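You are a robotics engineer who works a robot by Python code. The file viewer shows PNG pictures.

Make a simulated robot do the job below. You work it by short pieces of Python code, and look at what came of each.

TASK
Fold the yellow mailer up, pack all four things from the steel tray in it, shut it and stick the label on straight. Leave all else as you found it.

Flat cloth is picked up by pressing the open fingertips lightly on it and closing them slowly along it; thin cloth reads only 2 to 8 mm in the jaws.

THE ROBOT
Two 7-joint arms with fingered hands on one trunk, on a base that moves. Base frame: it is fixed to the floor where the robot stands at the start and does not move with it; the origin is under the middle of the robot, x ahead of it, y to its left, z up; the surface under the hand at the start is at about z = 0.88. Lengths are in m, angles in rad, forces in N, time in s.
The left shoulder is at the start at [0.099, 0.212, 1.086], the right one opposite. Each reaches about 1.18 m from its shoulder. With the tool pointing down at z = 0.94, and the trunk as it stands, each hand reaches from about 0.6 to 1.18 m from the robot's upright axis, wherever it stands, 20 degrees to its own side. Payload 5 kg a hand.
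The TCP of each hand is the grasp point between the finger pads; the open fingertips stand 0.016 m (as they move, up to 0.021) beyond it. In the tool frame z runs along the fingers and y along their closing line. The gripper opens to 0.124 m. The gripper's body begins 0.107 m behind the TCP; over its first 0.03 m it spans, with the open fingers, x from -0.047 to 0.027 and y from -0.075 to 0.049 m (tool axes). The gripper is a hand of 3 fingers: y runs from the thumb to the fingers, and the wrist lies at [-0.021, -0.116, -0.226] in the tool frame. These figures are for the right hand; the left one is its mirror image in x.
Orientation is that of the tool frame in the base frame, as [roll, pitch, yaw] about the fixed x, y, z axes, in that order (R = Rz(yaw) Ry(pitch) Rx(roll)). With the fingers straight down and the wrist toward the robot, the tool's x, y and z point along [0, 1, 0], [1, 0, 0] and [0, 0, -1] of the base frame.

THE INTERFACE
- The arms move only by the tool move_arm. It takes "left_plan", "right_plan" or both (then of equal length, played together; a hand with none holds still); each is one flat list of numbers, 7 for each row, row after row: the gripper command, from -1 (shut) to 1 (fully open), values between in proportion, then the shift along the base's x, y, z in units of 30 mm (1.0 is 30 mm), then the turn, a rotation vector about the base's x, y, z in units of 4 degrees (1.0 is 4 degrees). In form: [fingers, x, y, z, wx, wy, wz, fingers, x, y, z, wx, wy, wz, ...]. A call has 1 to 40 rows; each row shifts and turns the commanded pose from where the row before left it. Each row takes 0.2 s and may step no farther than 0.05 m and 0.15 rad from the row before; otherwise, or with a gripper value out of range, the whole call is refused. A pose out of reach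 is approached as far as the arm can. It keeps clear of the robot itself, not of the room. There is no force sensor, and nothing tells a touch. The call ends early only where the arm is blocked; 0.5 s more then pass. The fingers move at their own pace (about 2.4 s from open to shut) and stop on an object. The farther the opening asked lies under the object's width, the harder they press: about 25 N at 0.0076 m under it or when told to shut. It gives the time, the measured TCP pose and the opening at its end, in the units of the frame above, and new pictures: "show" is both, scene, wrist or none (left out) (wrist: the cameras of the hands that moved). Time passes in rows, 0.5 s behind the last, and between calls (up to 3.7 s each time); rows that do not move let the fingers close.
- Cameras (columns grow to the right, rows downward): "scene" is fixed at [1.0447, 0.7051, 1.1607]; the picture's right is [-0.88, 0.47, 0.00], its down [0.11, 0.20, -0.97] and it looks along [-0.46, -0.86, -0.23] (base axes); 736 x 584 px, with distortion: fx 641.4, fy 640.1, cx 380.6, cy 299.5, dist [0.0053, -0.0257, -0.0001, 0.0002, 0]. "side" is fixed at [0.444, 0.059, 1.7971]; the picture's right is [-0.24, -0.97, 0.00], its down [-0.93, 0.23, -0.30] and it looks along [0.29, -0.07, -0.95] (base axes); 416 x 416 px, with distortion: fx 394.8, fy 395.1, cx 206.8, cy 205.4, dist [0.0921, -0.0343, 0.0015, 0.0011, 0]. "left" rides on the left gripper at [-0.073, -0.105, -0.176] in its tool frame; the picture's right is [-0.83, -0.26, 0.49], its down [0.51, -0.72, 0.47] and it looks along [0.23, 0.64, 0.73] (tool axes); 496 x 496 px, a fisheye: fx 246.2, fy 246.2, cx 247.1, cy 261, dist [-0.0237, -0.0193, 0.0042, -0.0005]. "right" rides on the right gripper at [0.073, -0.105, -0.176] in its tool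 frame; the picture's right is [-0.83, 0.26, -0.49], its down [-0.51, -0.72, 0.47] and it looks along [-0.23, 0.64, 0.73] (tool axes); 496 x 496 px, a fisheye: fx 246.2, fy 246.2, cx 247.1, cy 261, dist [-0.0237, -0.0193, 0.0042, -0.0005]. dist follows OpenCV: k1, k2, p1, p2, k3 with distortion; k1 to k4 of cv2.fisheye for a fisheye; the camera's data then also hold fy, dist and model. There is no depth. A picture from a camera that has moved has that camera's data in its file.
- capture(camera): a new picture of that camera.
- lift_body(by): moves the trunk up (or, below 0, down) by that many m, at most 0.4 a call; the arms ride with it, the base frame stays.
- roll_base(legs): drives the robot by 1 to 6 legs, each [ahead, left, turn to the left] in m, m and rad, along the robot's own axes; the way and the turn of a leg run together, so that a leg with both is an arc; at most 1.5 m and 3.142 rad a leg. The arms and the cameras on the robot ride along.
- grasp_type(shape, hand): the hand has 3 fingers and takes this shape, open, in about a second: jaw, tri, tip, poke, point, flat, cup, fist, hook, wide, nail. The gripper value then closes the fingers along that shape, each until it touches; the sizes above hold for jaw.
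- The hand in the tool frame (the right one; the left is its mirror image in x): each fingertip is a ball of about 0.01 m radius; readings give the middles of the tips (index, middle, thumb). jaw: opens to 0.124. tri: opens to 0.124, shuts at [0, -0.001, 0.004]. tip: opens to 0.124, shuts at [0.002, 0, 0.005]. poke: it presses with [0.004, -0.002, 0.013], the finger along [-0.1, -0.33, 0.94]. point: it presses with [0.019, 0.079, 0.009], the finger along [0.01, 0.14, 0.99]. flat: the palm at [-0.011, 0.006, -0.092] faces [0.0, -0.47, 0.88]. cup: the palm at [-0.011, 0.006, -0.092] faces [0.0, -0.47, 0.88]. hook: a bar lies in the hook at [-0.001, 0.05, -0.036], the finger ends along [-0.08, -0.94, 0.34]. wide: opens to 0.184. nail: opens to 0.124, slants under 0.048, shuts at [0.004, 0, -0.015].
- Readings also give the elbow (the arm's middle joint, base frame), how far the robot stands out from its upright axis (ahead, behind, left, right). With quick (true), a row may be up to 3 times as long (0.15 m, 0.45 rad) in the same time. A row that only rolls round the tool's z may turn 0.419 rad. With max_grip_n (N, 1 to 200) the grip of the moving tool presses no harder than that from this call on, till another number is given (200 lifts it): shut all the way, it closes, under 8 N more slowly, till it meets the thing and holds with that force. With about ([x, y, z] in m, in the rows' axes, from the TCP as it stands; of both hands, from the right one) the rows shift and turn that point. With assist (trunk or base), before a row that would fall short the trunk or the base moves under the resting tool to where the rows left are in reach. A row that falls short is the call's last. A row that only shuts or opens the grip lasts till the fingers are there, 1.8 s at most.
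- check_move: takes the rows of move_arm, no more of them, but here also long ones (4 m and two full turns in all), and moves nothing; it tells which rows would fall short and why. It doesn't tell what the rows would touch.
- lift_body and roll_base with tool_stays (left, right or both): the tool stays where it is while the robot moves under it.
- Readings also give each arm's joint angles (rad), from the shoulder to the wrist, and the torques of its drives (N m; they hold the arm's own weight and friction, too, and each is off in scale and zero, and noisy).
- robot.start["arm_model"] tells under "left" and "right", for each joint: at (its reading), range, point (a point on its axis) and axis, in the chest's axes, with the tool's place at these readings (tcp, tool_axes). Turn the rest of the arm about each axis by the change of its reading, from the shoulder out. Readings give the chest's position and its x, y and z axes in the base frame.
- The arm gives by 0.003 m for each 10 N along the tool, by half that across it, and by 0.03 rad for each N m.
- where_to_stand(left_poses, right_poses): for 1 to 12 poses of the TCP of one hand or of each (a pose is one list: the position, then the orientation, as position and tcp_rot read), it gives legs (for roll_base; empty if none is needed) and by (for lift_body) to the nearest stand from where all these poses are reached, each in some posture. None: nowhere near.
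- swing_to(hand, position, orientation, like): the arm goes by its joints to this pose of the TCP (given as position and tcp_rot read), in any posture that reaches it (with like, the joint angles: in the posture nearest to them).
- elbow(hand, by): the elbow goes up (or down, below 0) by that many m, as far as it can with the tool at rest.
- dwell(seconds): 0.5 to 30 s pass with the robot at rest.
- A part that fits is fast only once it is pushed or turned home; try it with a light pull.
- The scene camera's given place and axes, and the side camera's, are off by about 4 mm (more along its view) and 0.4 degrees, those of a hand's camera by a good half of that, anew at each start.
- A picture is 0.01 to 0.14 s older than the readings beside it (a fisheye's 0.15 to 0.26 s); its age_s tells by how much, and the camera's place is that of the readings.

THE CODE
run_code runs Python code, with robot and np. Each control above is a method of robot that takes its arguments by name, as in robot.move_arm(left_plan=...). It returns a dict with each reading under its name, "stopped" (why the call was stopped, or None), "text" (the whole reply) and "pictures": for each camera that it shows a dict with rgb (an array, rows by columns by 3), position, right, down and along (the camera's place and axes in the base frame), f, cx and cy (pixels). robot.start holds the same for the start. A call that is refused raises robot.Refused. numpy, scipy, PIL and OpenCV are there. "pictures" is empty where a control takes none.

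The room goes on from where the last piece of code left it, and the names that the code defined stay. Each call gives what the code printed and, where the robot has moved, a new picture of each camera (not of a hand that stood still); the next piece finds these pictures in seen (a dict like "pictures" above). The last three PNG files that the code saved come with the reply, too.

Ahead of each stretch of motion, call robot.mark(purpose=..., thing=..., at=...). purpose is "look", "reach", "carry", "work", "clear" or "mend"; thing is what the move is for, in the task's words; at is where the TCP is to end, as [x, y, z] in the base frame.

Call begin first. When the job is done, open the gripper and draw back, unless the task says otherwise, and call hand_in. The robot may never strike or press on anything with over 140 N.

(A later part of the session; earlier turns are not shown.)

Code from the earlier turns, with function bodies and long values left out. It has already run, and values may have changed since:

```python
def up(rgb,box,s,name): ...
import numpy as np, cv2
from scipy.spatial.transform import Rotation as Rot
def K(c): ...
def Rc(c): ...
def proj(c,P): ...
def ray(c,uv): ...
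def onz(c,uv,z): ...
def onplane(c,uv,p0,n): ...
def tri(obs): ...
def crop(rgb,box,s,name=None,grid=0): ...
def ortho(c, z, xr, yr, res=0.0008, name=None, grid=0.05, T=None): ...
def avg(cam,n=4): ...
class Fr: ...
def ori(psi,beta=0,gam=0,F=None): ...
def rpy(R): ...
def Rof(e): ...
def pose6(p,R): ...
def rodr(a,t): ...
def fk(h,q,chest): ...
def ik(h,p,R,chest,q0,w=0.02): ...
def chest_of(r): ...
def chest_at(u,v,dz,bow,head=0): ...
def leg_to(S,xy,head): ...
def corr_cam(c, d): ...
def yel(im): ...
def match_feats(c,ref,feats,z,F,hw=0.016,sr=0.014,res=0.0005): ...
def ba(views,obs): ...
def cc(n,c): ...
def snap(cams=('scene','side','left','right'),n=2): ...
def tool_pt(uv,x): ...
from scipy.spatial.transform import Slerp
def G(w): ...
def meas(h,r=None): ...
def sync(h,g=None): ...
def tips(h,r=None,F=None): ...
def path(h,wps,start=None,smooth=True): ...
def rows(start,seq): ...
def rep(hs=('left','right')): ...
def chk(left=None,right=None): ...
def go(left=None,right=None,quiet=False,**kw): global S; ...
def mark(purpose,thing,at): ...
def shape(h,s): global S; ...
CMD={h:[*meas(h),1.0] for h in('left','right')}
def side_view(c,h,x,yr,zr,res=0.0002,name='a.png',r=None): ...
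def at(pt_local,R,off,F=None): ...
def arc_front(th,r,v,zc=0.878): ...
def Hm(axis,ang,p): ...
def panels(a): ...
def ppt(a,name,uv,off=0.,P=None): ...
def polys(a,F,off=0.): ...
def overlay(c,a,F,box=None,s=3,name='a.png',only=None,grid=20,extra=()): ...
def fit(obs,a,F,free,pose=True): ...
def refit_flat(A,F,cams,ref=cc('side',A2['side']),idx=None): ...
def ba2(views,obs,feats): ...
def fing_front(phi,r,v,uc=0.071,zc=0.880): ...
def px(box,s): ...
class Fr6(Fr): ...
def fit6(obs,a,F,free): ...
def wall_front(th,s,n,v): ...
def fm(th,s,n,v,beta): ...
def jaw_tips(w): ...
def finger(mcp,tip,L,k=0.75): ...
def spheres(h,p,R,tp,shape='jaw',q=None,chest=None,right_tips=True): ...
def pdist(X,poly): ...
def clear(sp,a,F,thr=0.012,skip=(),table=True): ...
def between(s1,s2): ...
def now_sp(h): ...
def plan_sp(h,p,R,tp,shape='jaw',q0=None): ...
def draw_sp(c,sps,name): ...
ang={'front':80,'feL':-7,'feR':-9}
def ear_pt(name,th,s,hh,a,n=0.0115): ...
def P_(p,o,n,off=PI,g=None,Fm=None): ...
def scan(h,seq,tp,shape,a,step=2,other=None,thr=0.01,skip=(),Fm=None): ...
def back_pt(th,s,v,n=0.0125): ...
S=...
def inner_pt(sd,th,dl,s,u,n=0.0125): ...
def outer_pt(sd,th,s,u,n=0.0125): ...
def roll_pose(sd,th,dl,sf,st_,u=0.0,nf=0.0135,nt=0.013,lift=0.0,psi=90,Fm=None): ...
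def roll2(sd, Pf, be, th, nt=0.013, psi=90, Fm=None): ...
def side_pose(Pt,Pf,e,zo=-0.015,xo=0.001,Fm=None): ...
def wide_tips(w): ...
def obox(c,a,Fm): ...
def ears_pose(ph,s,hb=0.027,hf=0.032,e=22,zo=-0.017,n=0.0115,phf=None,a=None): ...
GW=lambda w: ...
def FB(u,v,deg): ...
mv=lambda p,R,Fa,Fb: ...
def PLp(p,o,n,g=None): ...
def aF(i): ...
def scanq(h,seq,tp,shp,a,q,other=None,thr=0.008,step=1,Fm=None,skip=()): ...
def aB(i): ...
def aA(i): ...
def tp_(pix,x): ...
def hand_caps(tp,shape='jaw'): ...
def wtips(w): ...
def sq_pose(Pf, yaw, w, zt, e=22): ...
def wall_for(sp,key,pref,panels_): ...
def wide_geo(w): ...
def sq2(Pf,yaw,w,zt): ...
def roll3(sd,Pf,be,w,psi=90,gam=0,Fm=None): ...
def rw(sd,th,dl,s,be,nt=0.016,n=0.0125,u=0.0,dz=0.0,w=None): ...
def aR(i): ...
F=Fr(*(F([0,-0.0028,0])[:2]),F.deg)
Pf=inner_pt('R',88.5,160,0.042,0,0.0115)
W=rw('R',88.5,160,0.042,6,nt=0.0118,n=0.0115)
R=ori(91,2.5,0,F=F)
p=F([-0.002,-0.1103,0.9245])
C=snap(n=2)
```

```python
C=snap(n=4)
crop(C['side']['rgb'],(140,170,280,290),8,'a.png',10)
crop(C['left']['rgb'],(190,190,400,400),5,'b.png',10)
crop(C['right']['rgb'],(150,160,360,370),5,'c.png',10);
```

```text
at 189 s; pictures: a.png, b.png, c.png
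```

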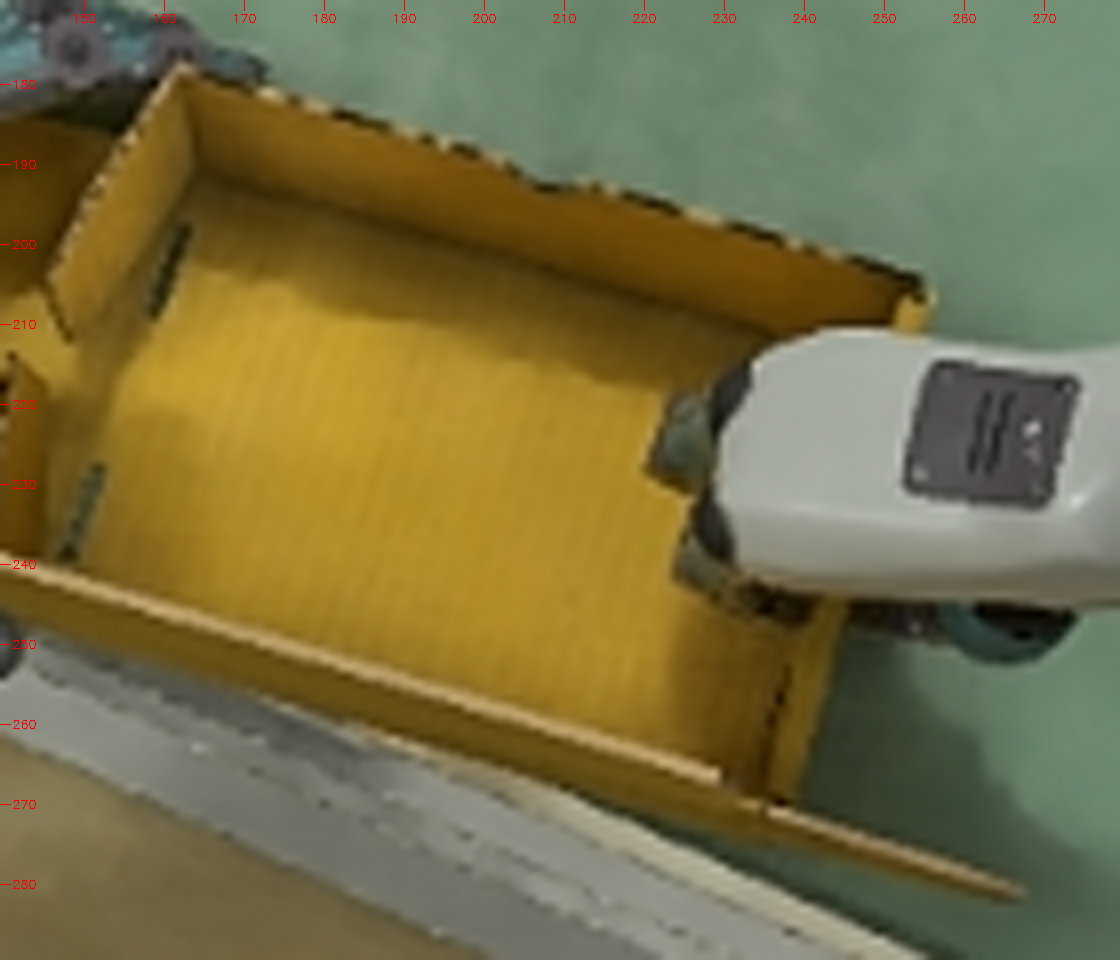

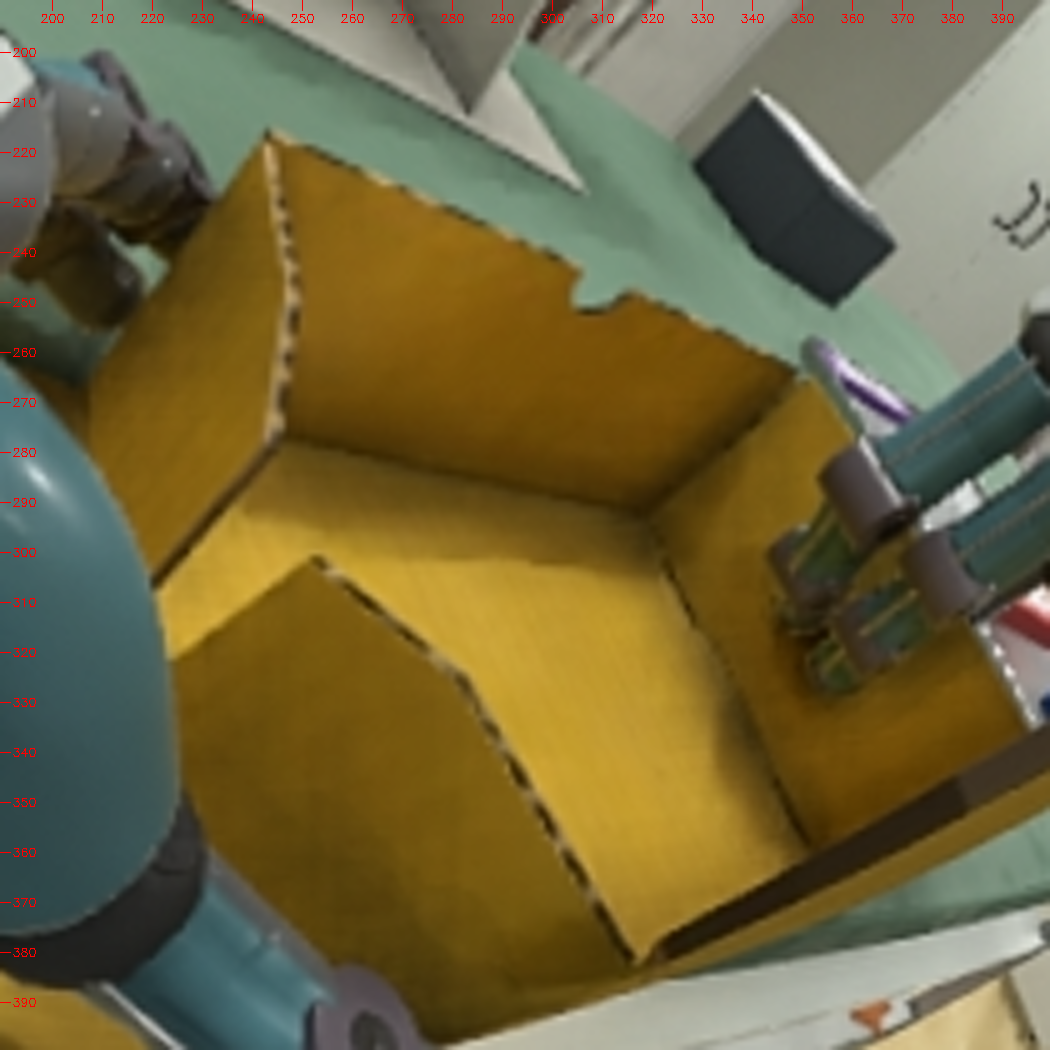

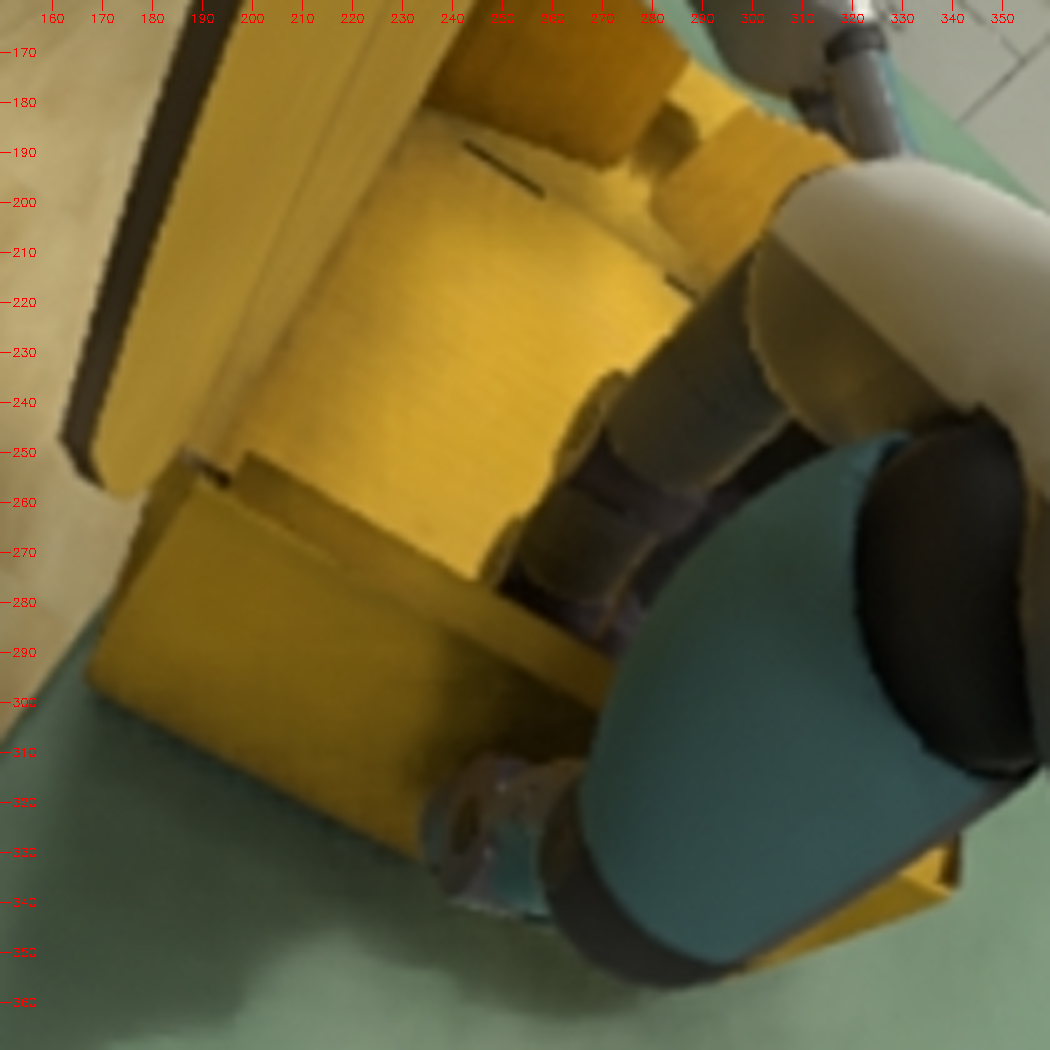

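```python
pa=px((140,170),8); pb=px((190,190),5); pc=px((150,160),5)
obs=[(C['side'],'base',(0.0395,0.1075),pa(171,272)),(C['side'],'base',(-0.0395,0.1075),pa(84,511)),(C['side'],'front',(0.147,0.111),pa(183,70)),(C['side'],'front',(0.147,-0.111),pa(920,279)),(C['side'],'sR',(0.0755,-0.188),pa(934,297)),(C['side'],'dR',(-0.263,-0.167),pa(1026,894)),
(C['left'],'front',(0.147,0.111),pb(268,134)),(C['left'],'front',(0.1365,0),pb(590,311)),(C['left'],'back',(-0.1495,0.111),pb(636,962)),(C['left'],'base',(0.074,-0.105),pb(648,517)),
(C['right'],'sR',(-0.0755,-0.1135),pc(87,678)),(C['right'],'sR',(-0.0755,-0.188),pc(196,484)),(C['right'],'base',(-0.0395,0.1075),pc(503,170)),(C['right'],'sR',(0.0755,-0.188),pc(955,895)),(C['right'],'back',(-0.1495,-0.111),pc(183,452))]
a2,F2=fit(obs,ang,F,['front','back','lid','sR'])
for uv in (pa(785,665),pa(767,755)): print('slit',F2.inv(onz(C['side'],uv,0.8822)))
for uv in (pb(663,566),pb(697,628),pb(765,775),pb(806,845)): print('slit L',F2.inv(onz(C['left'],uv,0.8822)))
p,R,g=CMD['right']
go(right=path('right',[(p-[0,0,0.006],ori(91,-1,0,F=F),-1,2),(None,None,-1,1)])); print(tips('right',F=F2))
C=snap(n=3)
overlay(C['side'],a2,F2,box=(190,190,280,290),s=10,name='a.png',only=('base','slotRa','slotRb','front'))
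crop(C['left']['rgb'],(290,240,410,380),8,'b.png',10);
```

```text
res [ 0.5  0.   0.8  0.6 -0.8  0.4  1.1  0.6  1.5 -0.8  1.7  0.4 -0.3  0.6 -2.2  0.1  3.6 -2.4 -2.6 -0.8 -0.9 -0.8  0.8 -0.5 -0.4 -0.7  0.2  0.4  0.3 -3.2]
{'front': np.float64(87.9), 'back': np.float64(85.0), 'lid': np.float64(-3.0), 'sR': np.float64(88.0)} pose in B [-0.0445 -0.004   0.    ] 7.9
slit [-0.0244 -0.1021  0.8822]
slit [-0.0512 -0.1039  0.8822]
slit L [ 0.0509 -0.1019  0.8822]
slit L [ 0.0265 -0.1026  0.8822]
slit L [-0.028  -0.0978  0.8822]
slit L [-0.0534 -0.102   0.8822]
t 190.4
right tcp [-0.0347 -0.1114  0.9243] err mm [1.4 0.1 5.8] rot [ 0.2  0.1 -0.2] w 0.0134 jaw
   tips [[-0.0443, -0.0994, 0.9218], [-0.0216, -0.096, 0.9218], [-0.0333, -0.1229, 0.9228]] tool [[0.0082, 0.0131, 0.0023], [-0.0148, 0.0138, 0.0023], [0.0, -0.0115, 0.0017]]
   q [2.023, 0.737, -2.246, 1.765, -0.82, 0.623, 1.93] tq [37.76, -1.3, 15.62, 0.12, -0.06, -1.12, -0.17]
[[-0.0129 -0.0946  0.9218]
 [ 0.0101 -0.0943  0.9218]
 [-0.0052 -0.1193  0.9228]]
at 190 s; pictures: scene, right, side, a.png, b.png
```

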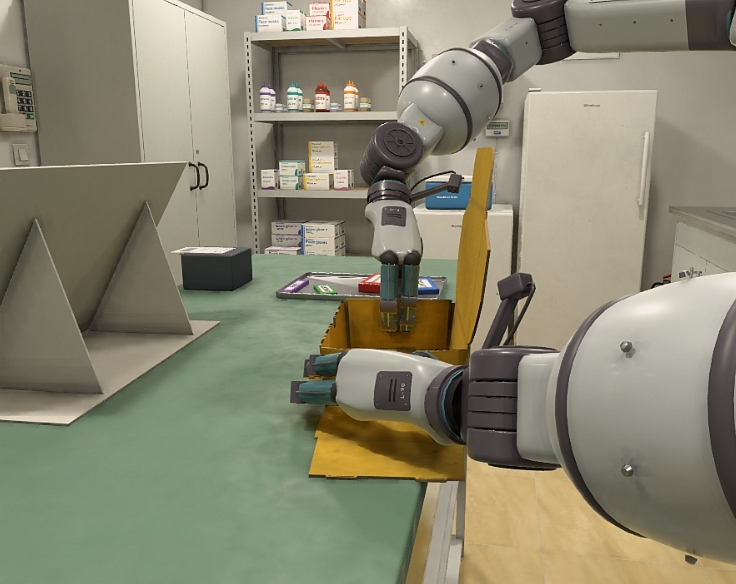

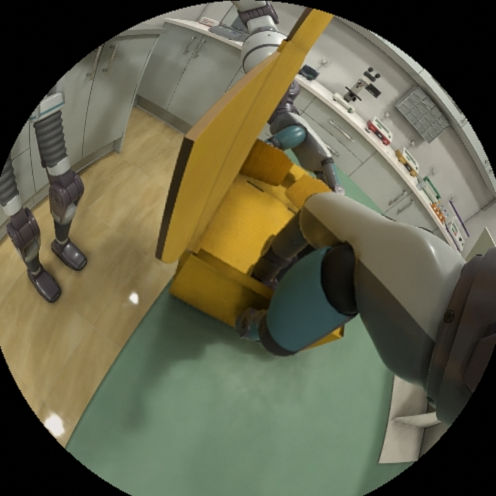

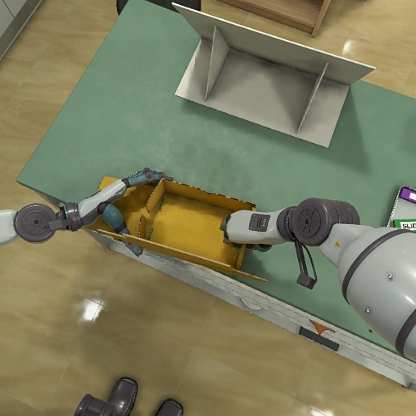

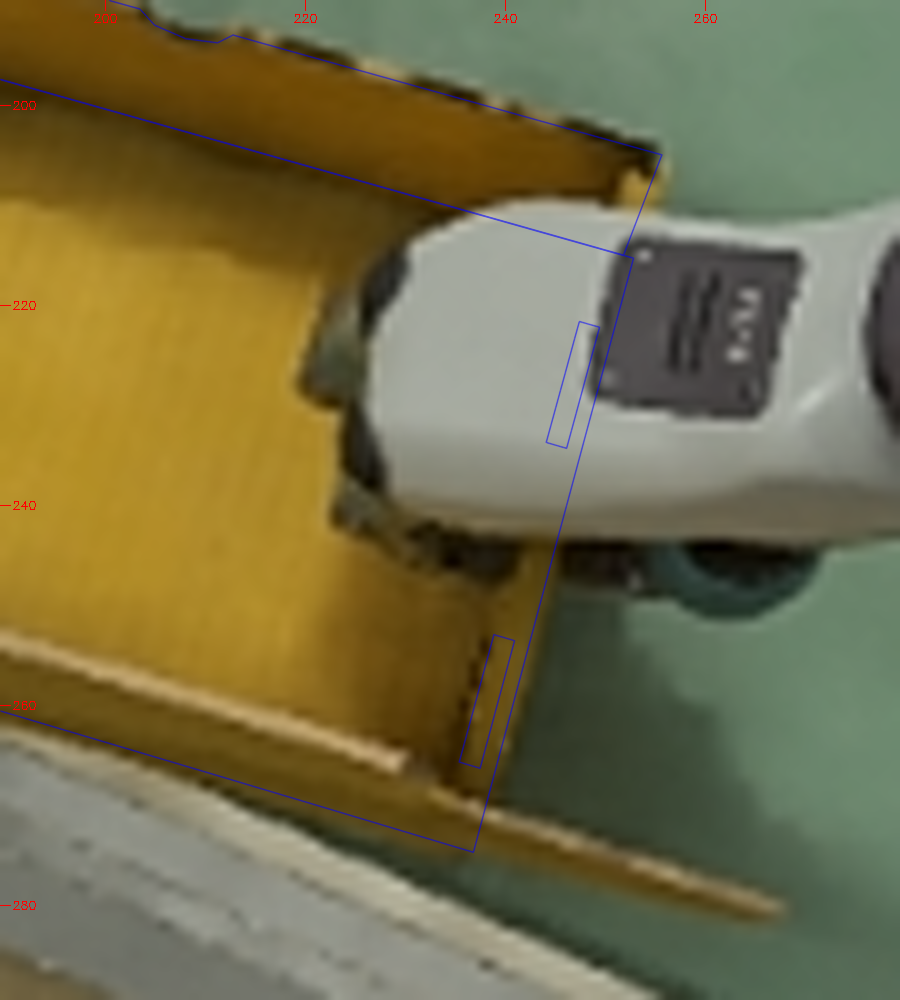

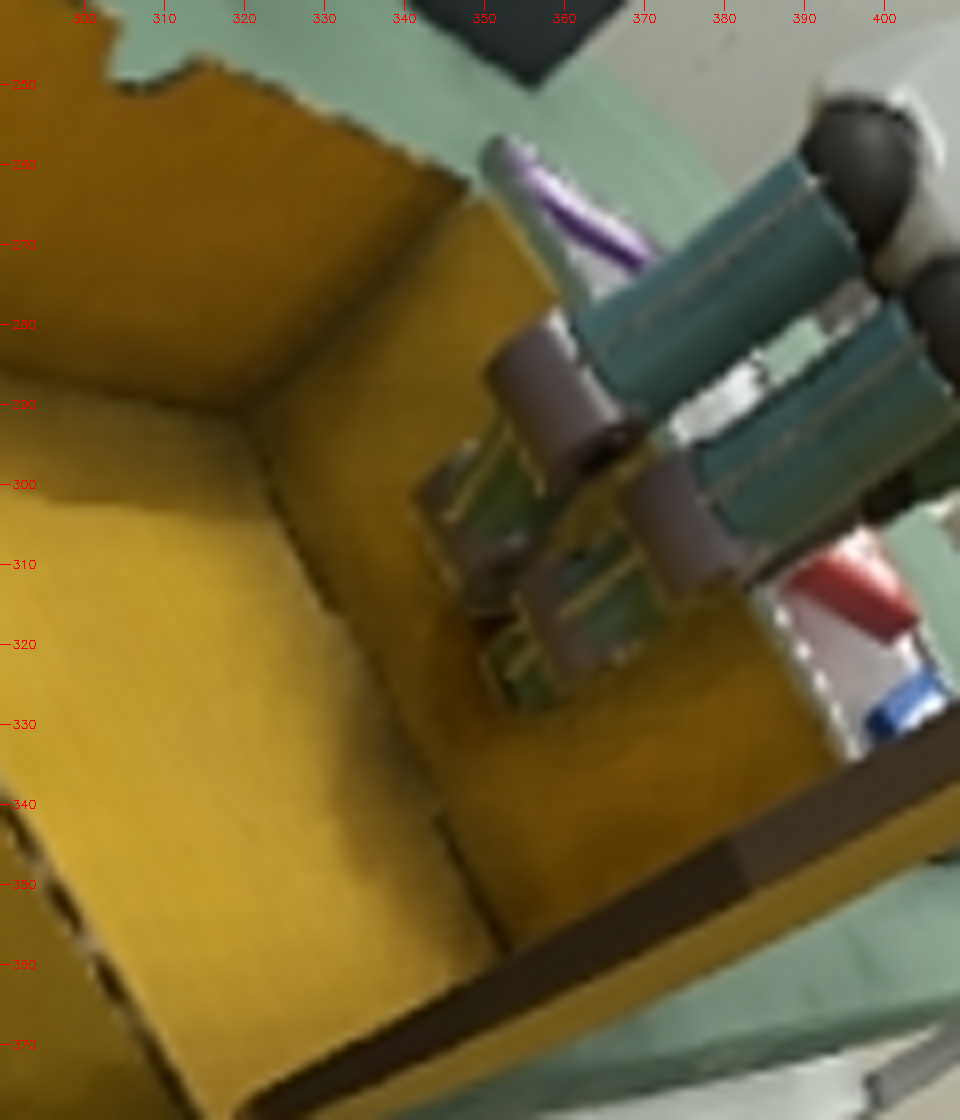

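```python
F=F2; ang.update(a2)
p,R,g=CMD['right']
pn=F([-0.004,-0.1075+0.0045,0.9243])
mark('clear','right side wall of the mailer',pn)
go(right=path('right',[(p+[0,0,0.005],R,-1,1),(pn,R,G(0.024),3)])); print(tips('right',F=F))
C=snap(n=3)
overlay(C['side'],ang,F,box=(190,190,280,290),s=10,name='a.png',only=('base','slotRa','slotRb','front'))
crop(C['left']['rgb'],(290,240,410,380),8,'b.png',10);crop(C['right']['rgb'],(150,160,360,370),5,'c.png',10);
```

```text
t 191.6
right tcp [-0.034  -0.1078  0.9241] err mm [ 0.4 -1.3 -0.2] rot [-0.1  0.2 -0.1] w 0.0202 jaw
   tips [[-0.0434, -0.0919, 0.9202], [-0.0216, -0.0891, 0.9205], [-0.0325, -0.1229, 0.9227]] tool [[0.0075, 0.017, 0.0036], [-0.0145, 0.0172, 0.0032], [0.0003, -0.0151, 0.0017]]
   q [2.026, 0.728, -2.248, 1.765, -0.822, 0.621, 1.939] tq [42.35, -0.91, 18.99, 1.92, 0.6, -1.07, 0.11]
[[-0.011  -0.0872  0.9202]
 [ 0.011  -0.0875  0.9205]
 [-0.0044 -0.1194  0.9227]]
at 192 s; pictures: scene, right, side, a.png, b.png, c.png
```

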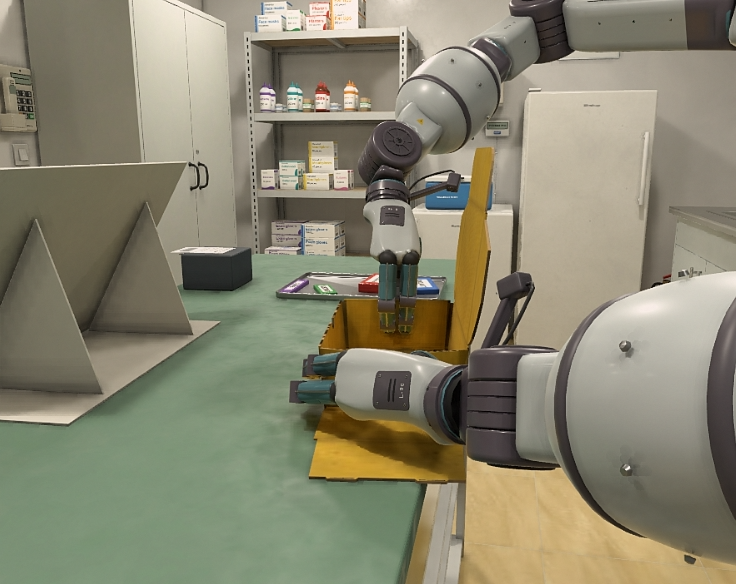

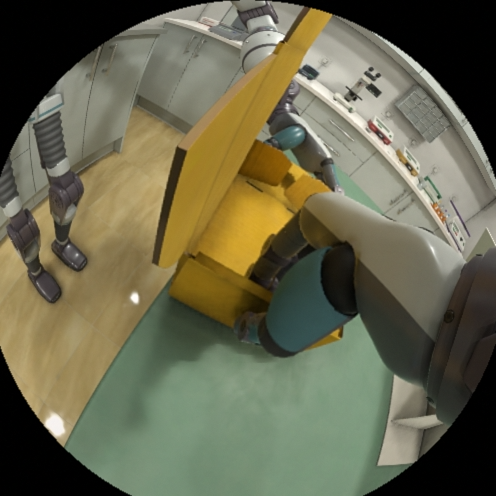

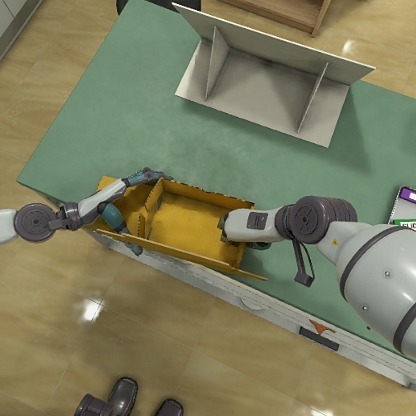

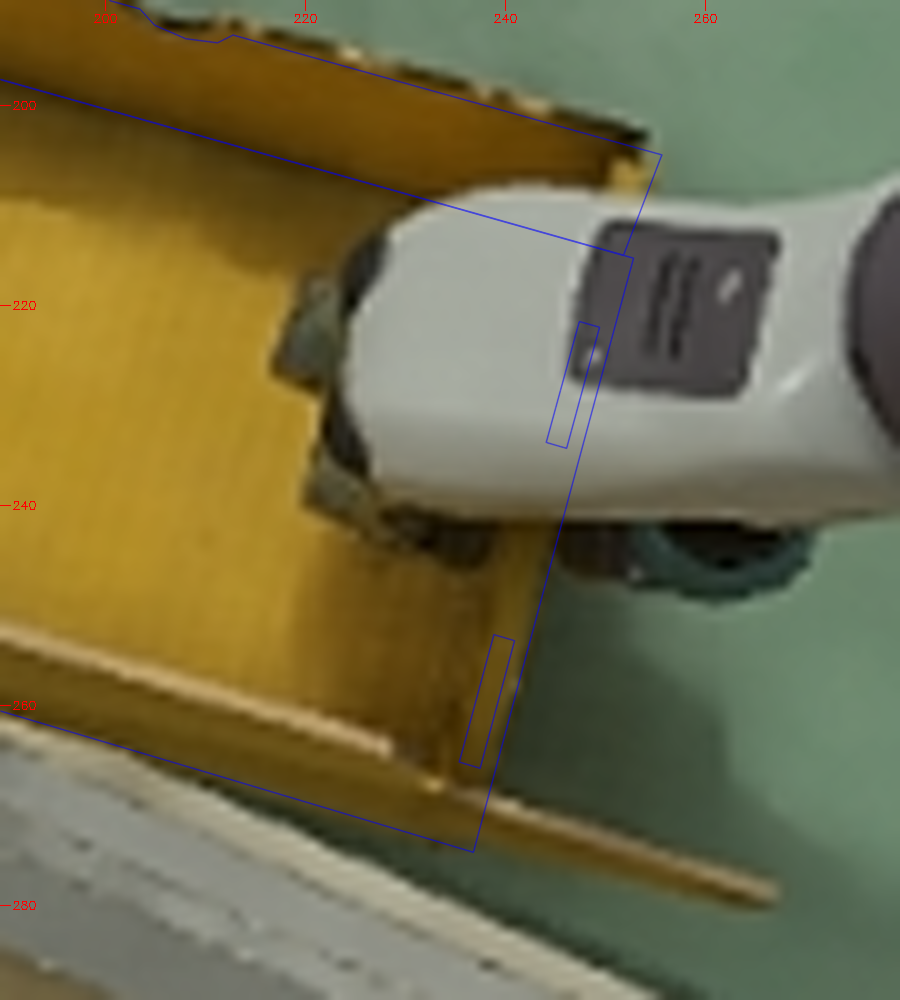

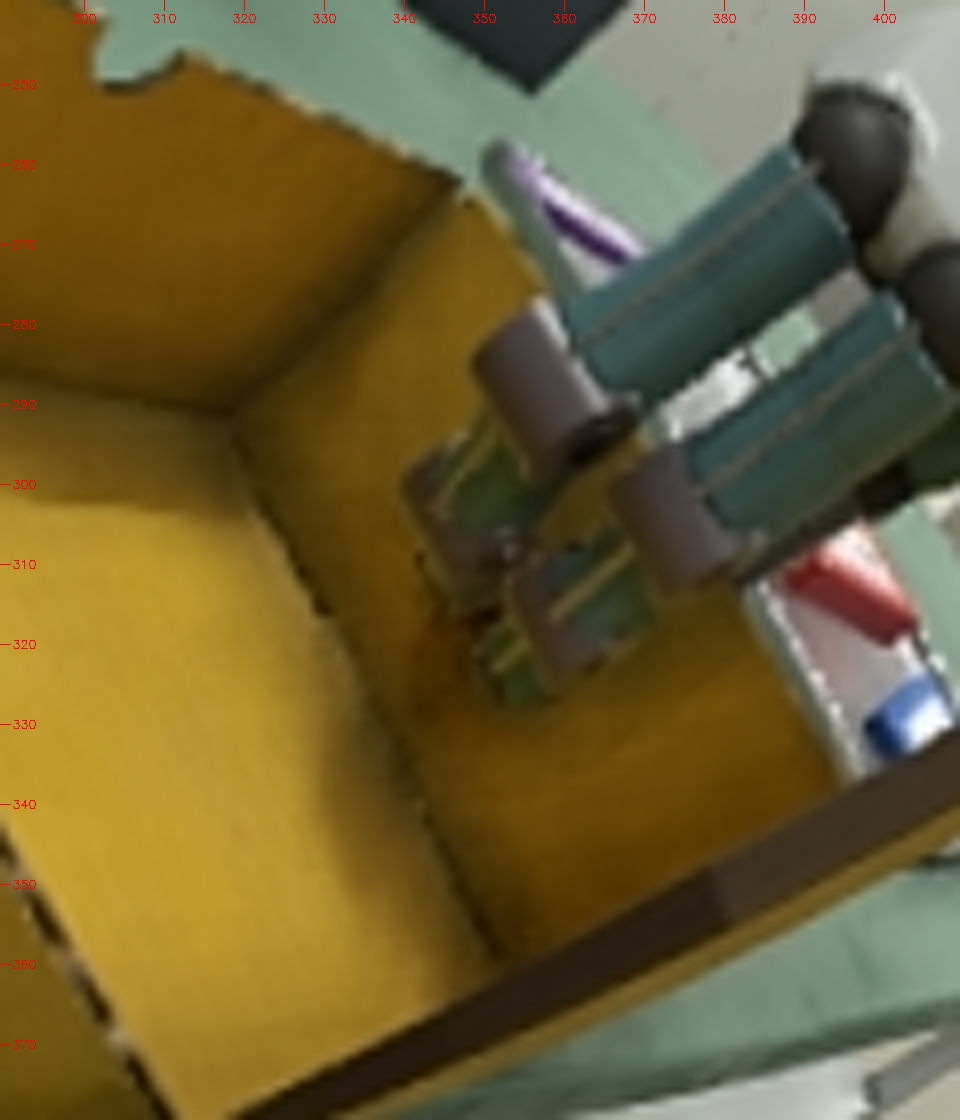

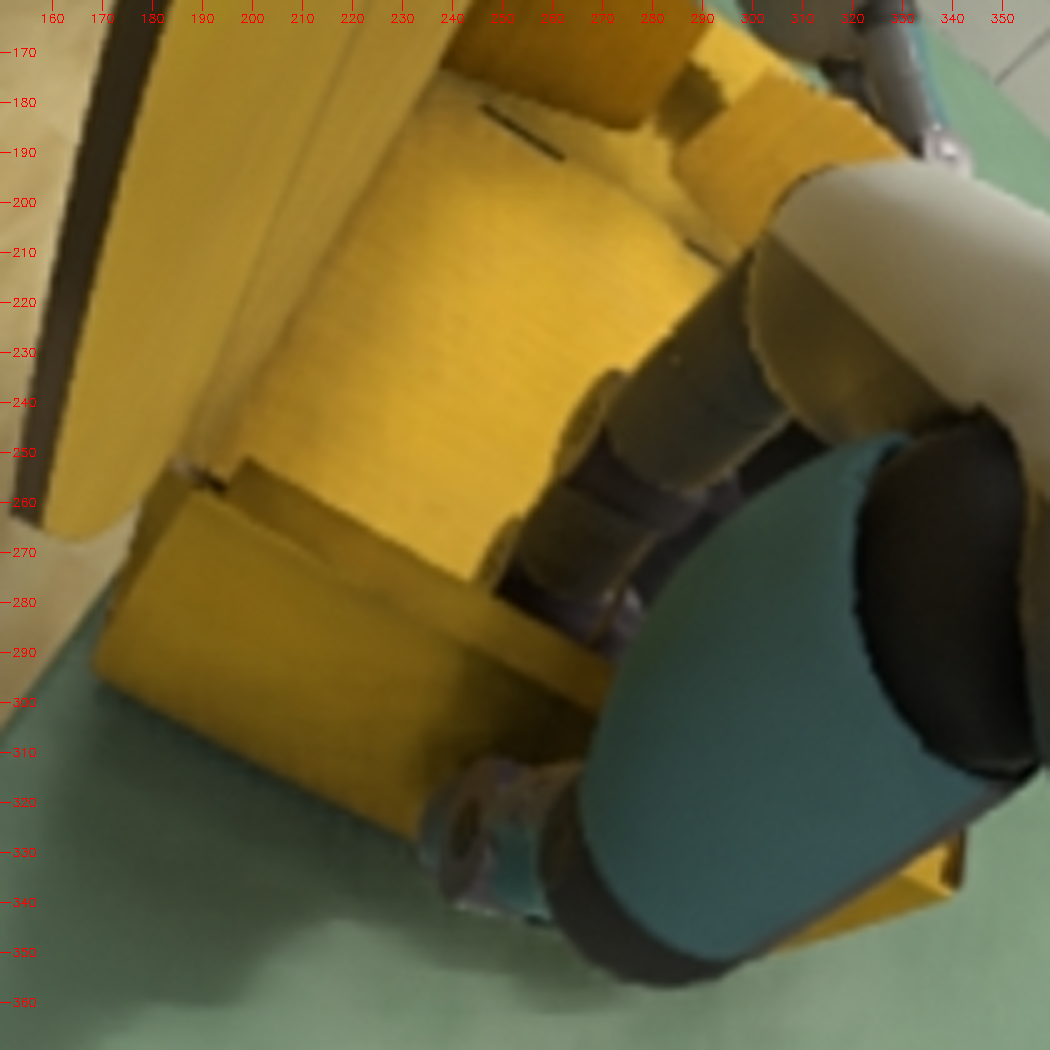

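```python
F=Fr(*(F([0.001,0.003,0])[:2]),F.deg+0.3)
p,R,g=CMD['right']
Rh=ori(90,1,11,F=F); wh=0.070
th=np.array(jaw_tips(wh)); hold=F([0.006,-0.022,0.0]); hold[2]=0.8955-min((th@Rh.T)[2,2],(th@Rh.T)[1,2]+0.002)
print(F.inv(th@Rh.T+hold))
wR=[(F([-0.004,-0.107,0.934]),R,G(0.04),2),(F([0.0,-0.100,0.982]),ori(91,0,5,F=F),G(0.05),3),(F([0.005,-0.04,0.975]),Rh,G(0.064),3),(hold+[0,0,0.008],Rh,G(wh),4),(hold-[0,0,0.007],Rh,G(wh),2)]
seqR=path('right',wR)
ang.update(sR=90,iR=180,feR=90,beR=90)
scanq('right',seqR,None,'jaw',ang,S['right_joint angles'],now_sp('left'),thr=0.008,skip=('base',))
chk(right=seqR)
mark('reach','floor of the mailer',hold)
go(right=seqR[:6],quiet=True)
C=snap(('side','right','left'),n=2)
overlay(C['side'],ang,F,box=(190,190,280,290),s=10,name='a.png',only=('base','slotRa','slotRb','front'))
crop(C['left']['rgb'],(290,240,410,380),8,'b.png',10);crop(C['right']['rgb'],(130,160,380,410),4,'c.png',10);
```

```text
[[-0.0037  0.0228  0.8987]
 [ 0.0208  0.0236  0.8935]
 [ 0.0054 -0.0674  0.8969]]
0 {'th3/sR': 7} 
12 {'mid3/table': 4} 
13 {'mid3/table': -2, 'th3/table': 1, 'idx3/table': 4} 
end q [ 1.88  0.55 -2.14  1.57 -0.7   0.76  1.96] elbow [-0.1993 -0.4089  1.338 ]
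check: every row is in reach
right fingertips at the last pose, as now bent (base frame): [[0.66, 0.022, 0.892], [0.68, 0.011, 0.888], [0.651, -0.01, 0.892]]
at 194 s; pictures: scene, right, side, a.png, b.png, c.png
```

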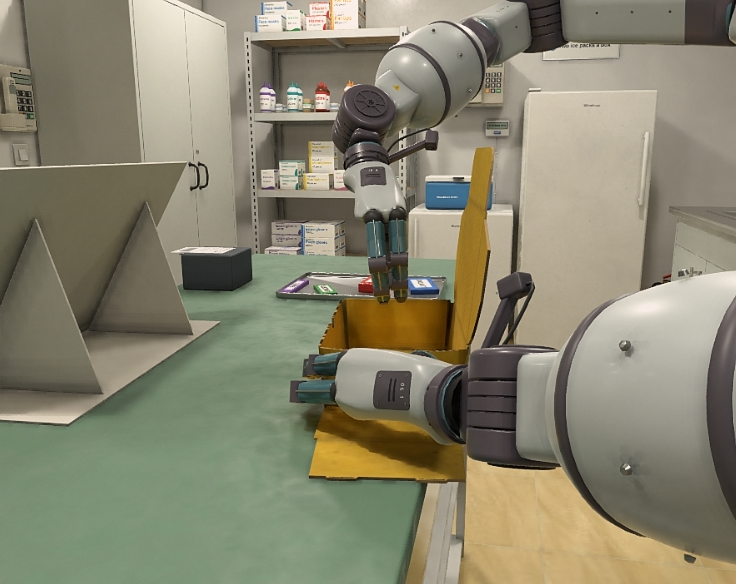

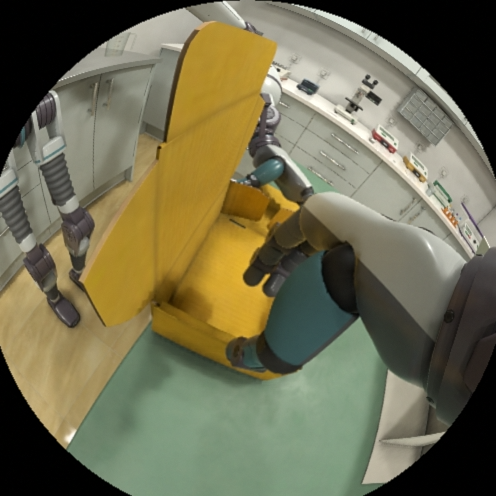

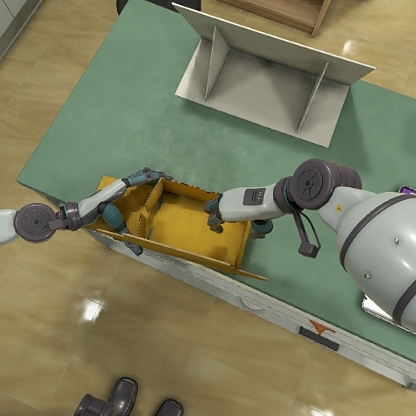

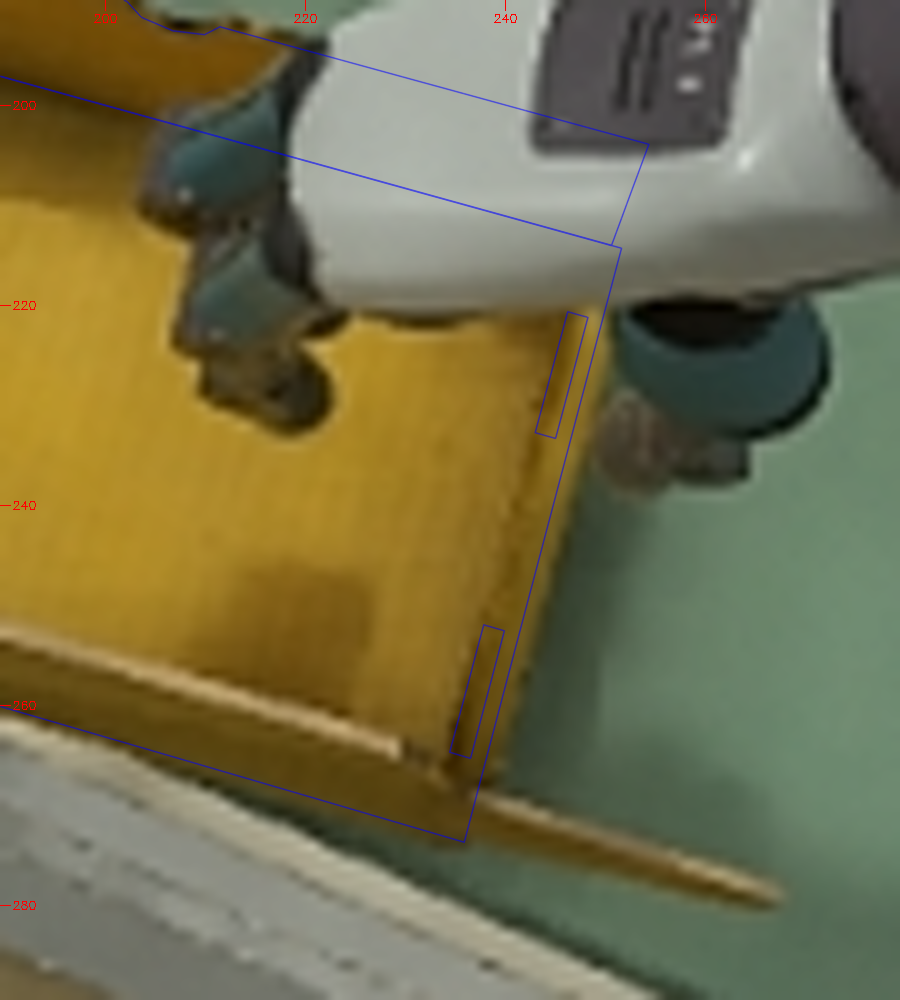

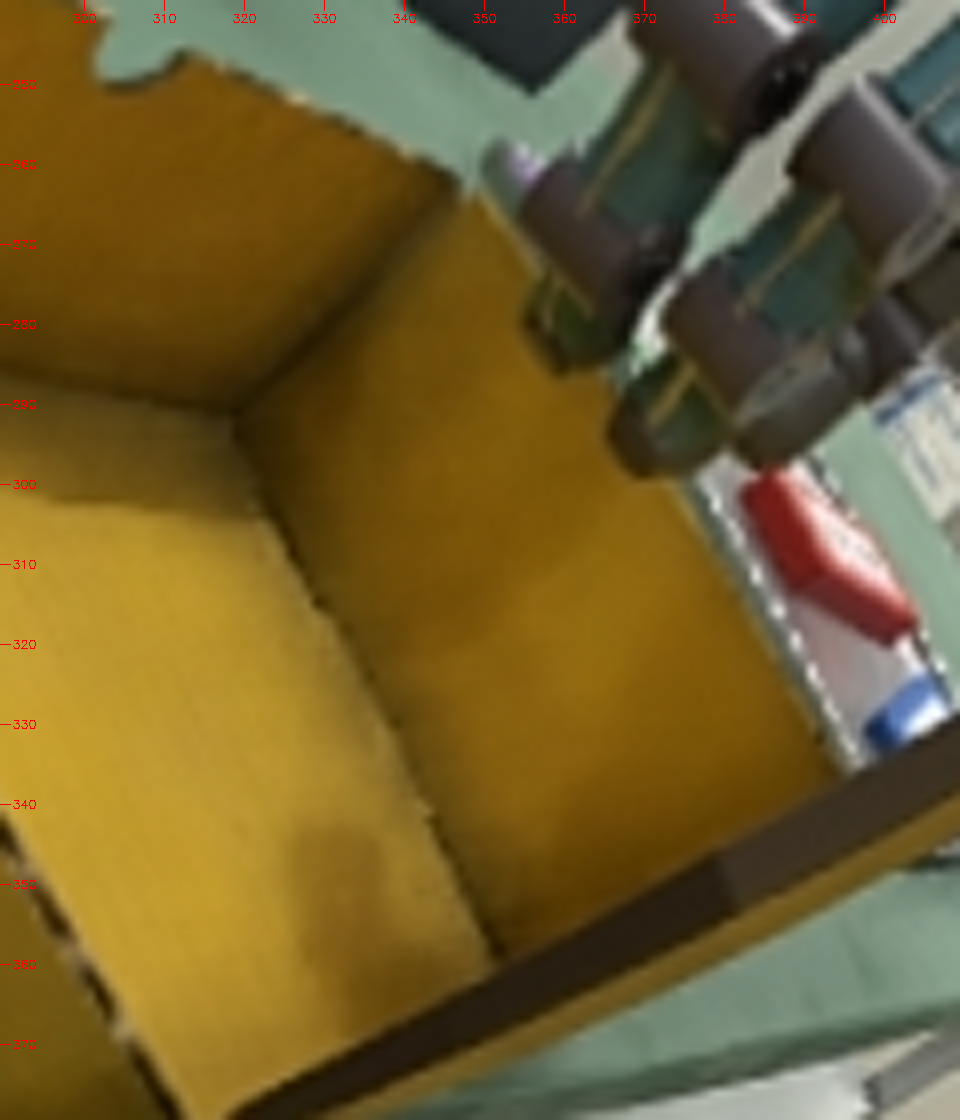

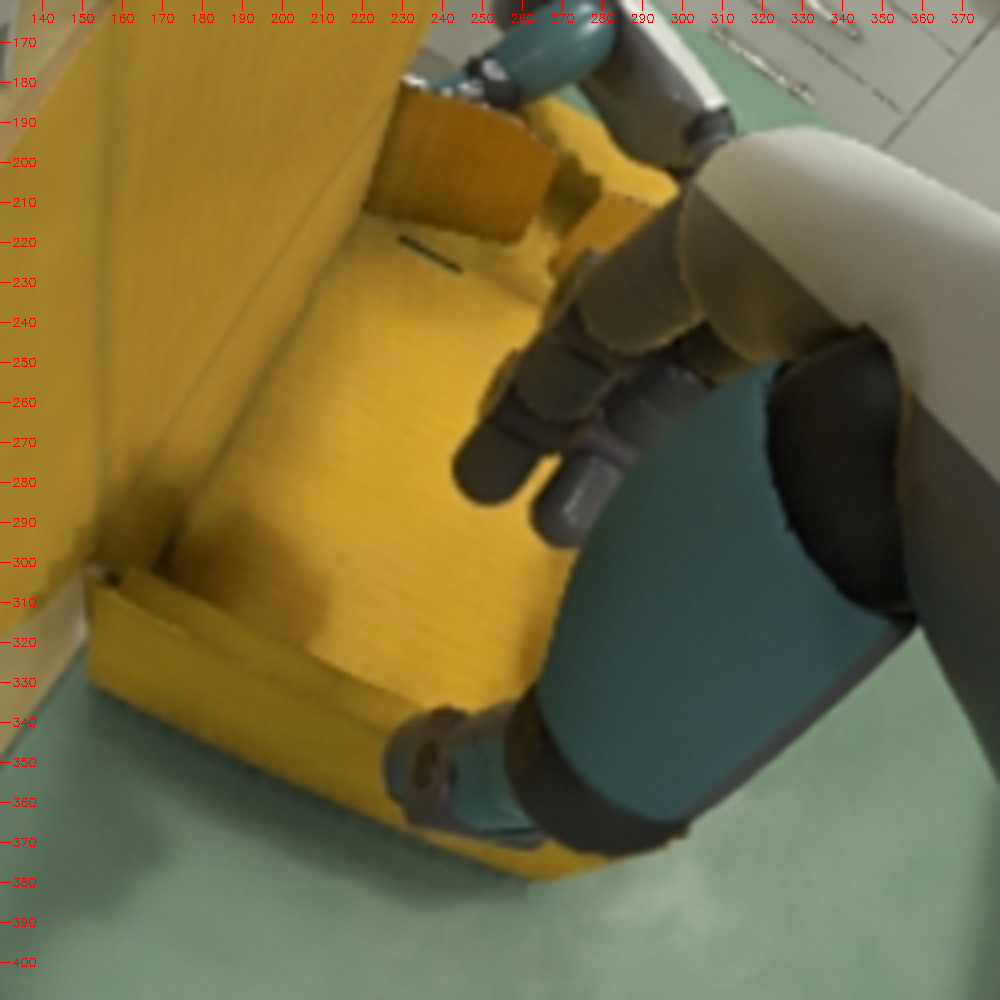

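```python
def thumb_at(Pt,psi,be,w,gam=0,h='left',Fm=None):
    Fm=Fm or F; R=ori(psi,be,gam,F=Fm); t=np.array([0,-w/2-0.0107,0.003])
    return Fm(np.array(Pt,float))-R@t,R
pL,RL,gL=CMD['left']
wl=0.066
tA=thumb_at([-0.056,0.296,0.860],-84,52,wl); print(F.inv(tA[0]),np.degrees(Rot.from_matrix(tA[1]@RL.T).magnitude()))
mid=Slerp([0,1],Rot.from_matrix([RL,tA[1]]))
wL=[(pL,RL,gL,7),(pL+F.R@np.array([0,0.004,0.002]),RL,GW(0.176),3),(F([-0.003,0.175,0.935]),mid(0.04).as_matrix(),GW(0.17),3),(F([-0.025,0.25,0.965]),mid(0.42).as_matrix(),GW(0.11),5),(F([-0.052,0.275,0.935]),mid(0.88).as_matrix(),GW(wl),6),(tA[0],tA[1],GW(wl),3)]
seqL=path('left',wL); rows(CMD['left'],seqL)
a3={**ang,'front':83,'back':82}
q=S['left_joint angles']; other=spheres('right',seqR[-1][0],seqR[-1][1],jaw_tips(wh))
for i in range(9,len(seqL)):
    s=seqL[i]; sp,q=plan_sp('left',s[0],s[1],wtips(min(0.18,(s[2]+1)*0.092+0.01)),'wide',q); c=clear(sp,a3,F,thr=0.012)
    if c: print(i,c)
print(q.round(2))
chk(left=seqL,right=seqR[6:])
mark('reach','left side wall of the mailer',tA[0])
go(left=seqL,right=seqR[6:]); print(tips('left',F=F),tips('right',F=F))
C=snap(n=2); ang.update(a3)
overlay(C['scene'],ang,F,box=(270,220,520,510),s=4,name='a.png')
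overlay(C['side'],ang,F,box=(60,150,280,300),s=5,name='b.png')
overlay(C['left'],ang,F,box=(140,140,460,460),s=3,name='c.png');
```

```text
[-0.0534  0.2716  0.8963] 86.54334473092473
9 {'idx3/front': 11, 'idx3/feL': 11, 'th3/back': 12, 'th3/beL': 12}
[ 0.19  0.76 -0.07  1.69  2.32 -1.2  -1.61]
check: every row is in reach
left fingertips at the last pose, as now bent (base frame): [[0.727, 0.247, 0.971], [0.749, 0.236, 0.97], [0.781, 0.344, 0.83]]
right fingertips at the last pose, as now bent (base frame): [[0.67, 0.039, 0.891], [0.689, 0.028, 0.887], [0.64, -0.03, 0.889]]
t 200.2
left tcp [-0.1362  0.2616  0.8969] err mm [-0.6  1.3  0.6] rot [ 0.1 -0.3  0.1] w 0.0656 wide
   tips [[-0.1361, 0.2298, 0.9275], [-0.113, 0.2355, 0.9271], [-0.1419, 0.2847, 0.8604]] tool [[-0.0076, 0.0432, 0.0054], [0.0162, 0.0429, 0.0059], [0.0, -0.0434, 0.0038]]
   q [0.183, 0.698, -0.009, 1.686, 2.248, -1.257, -1.571] tq [15.58, 27.08, 12.53, 13.32, 1.77, 0.28, 0.45]
right tcp [-0.0338 -0.0208  0.9002] err mm [1.1 1.  6.5] rot [ 0.9 -0.3  0.1] w 0.0699 jaw
   tips [[-0.0486, 0.0217, 0.8985], [-0.0259, 0.026, 0.8941], [-0.0279, -0.0659, 0.8948]] tool [[0.0078, 0.0441, 0.0047], [-0.0157, 0.045, 0.0048], [-0.0001, -0.0456, 0.0039]]
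   q [1.89, 0.553, -2.143, 1.574, -0.674, 0.759, 1.937] tq [38.73, -0.11, 12.99, -0.25, -0.51, -1.57, -0.13]
[[-0.0583  0.2414  0.9275]
 [-0.0346  0.2438  0.9271]
 [-0.0562  0.2966  0.8604]] [[-0.0014  0.023   0.8985]
 [ 0.0217  0.0241  0.8941]
 [ 0.0067 -0.0666  0.8948]]
at 200 s; pictures: scene, right, left, side, a.png, b.png, c.png
```

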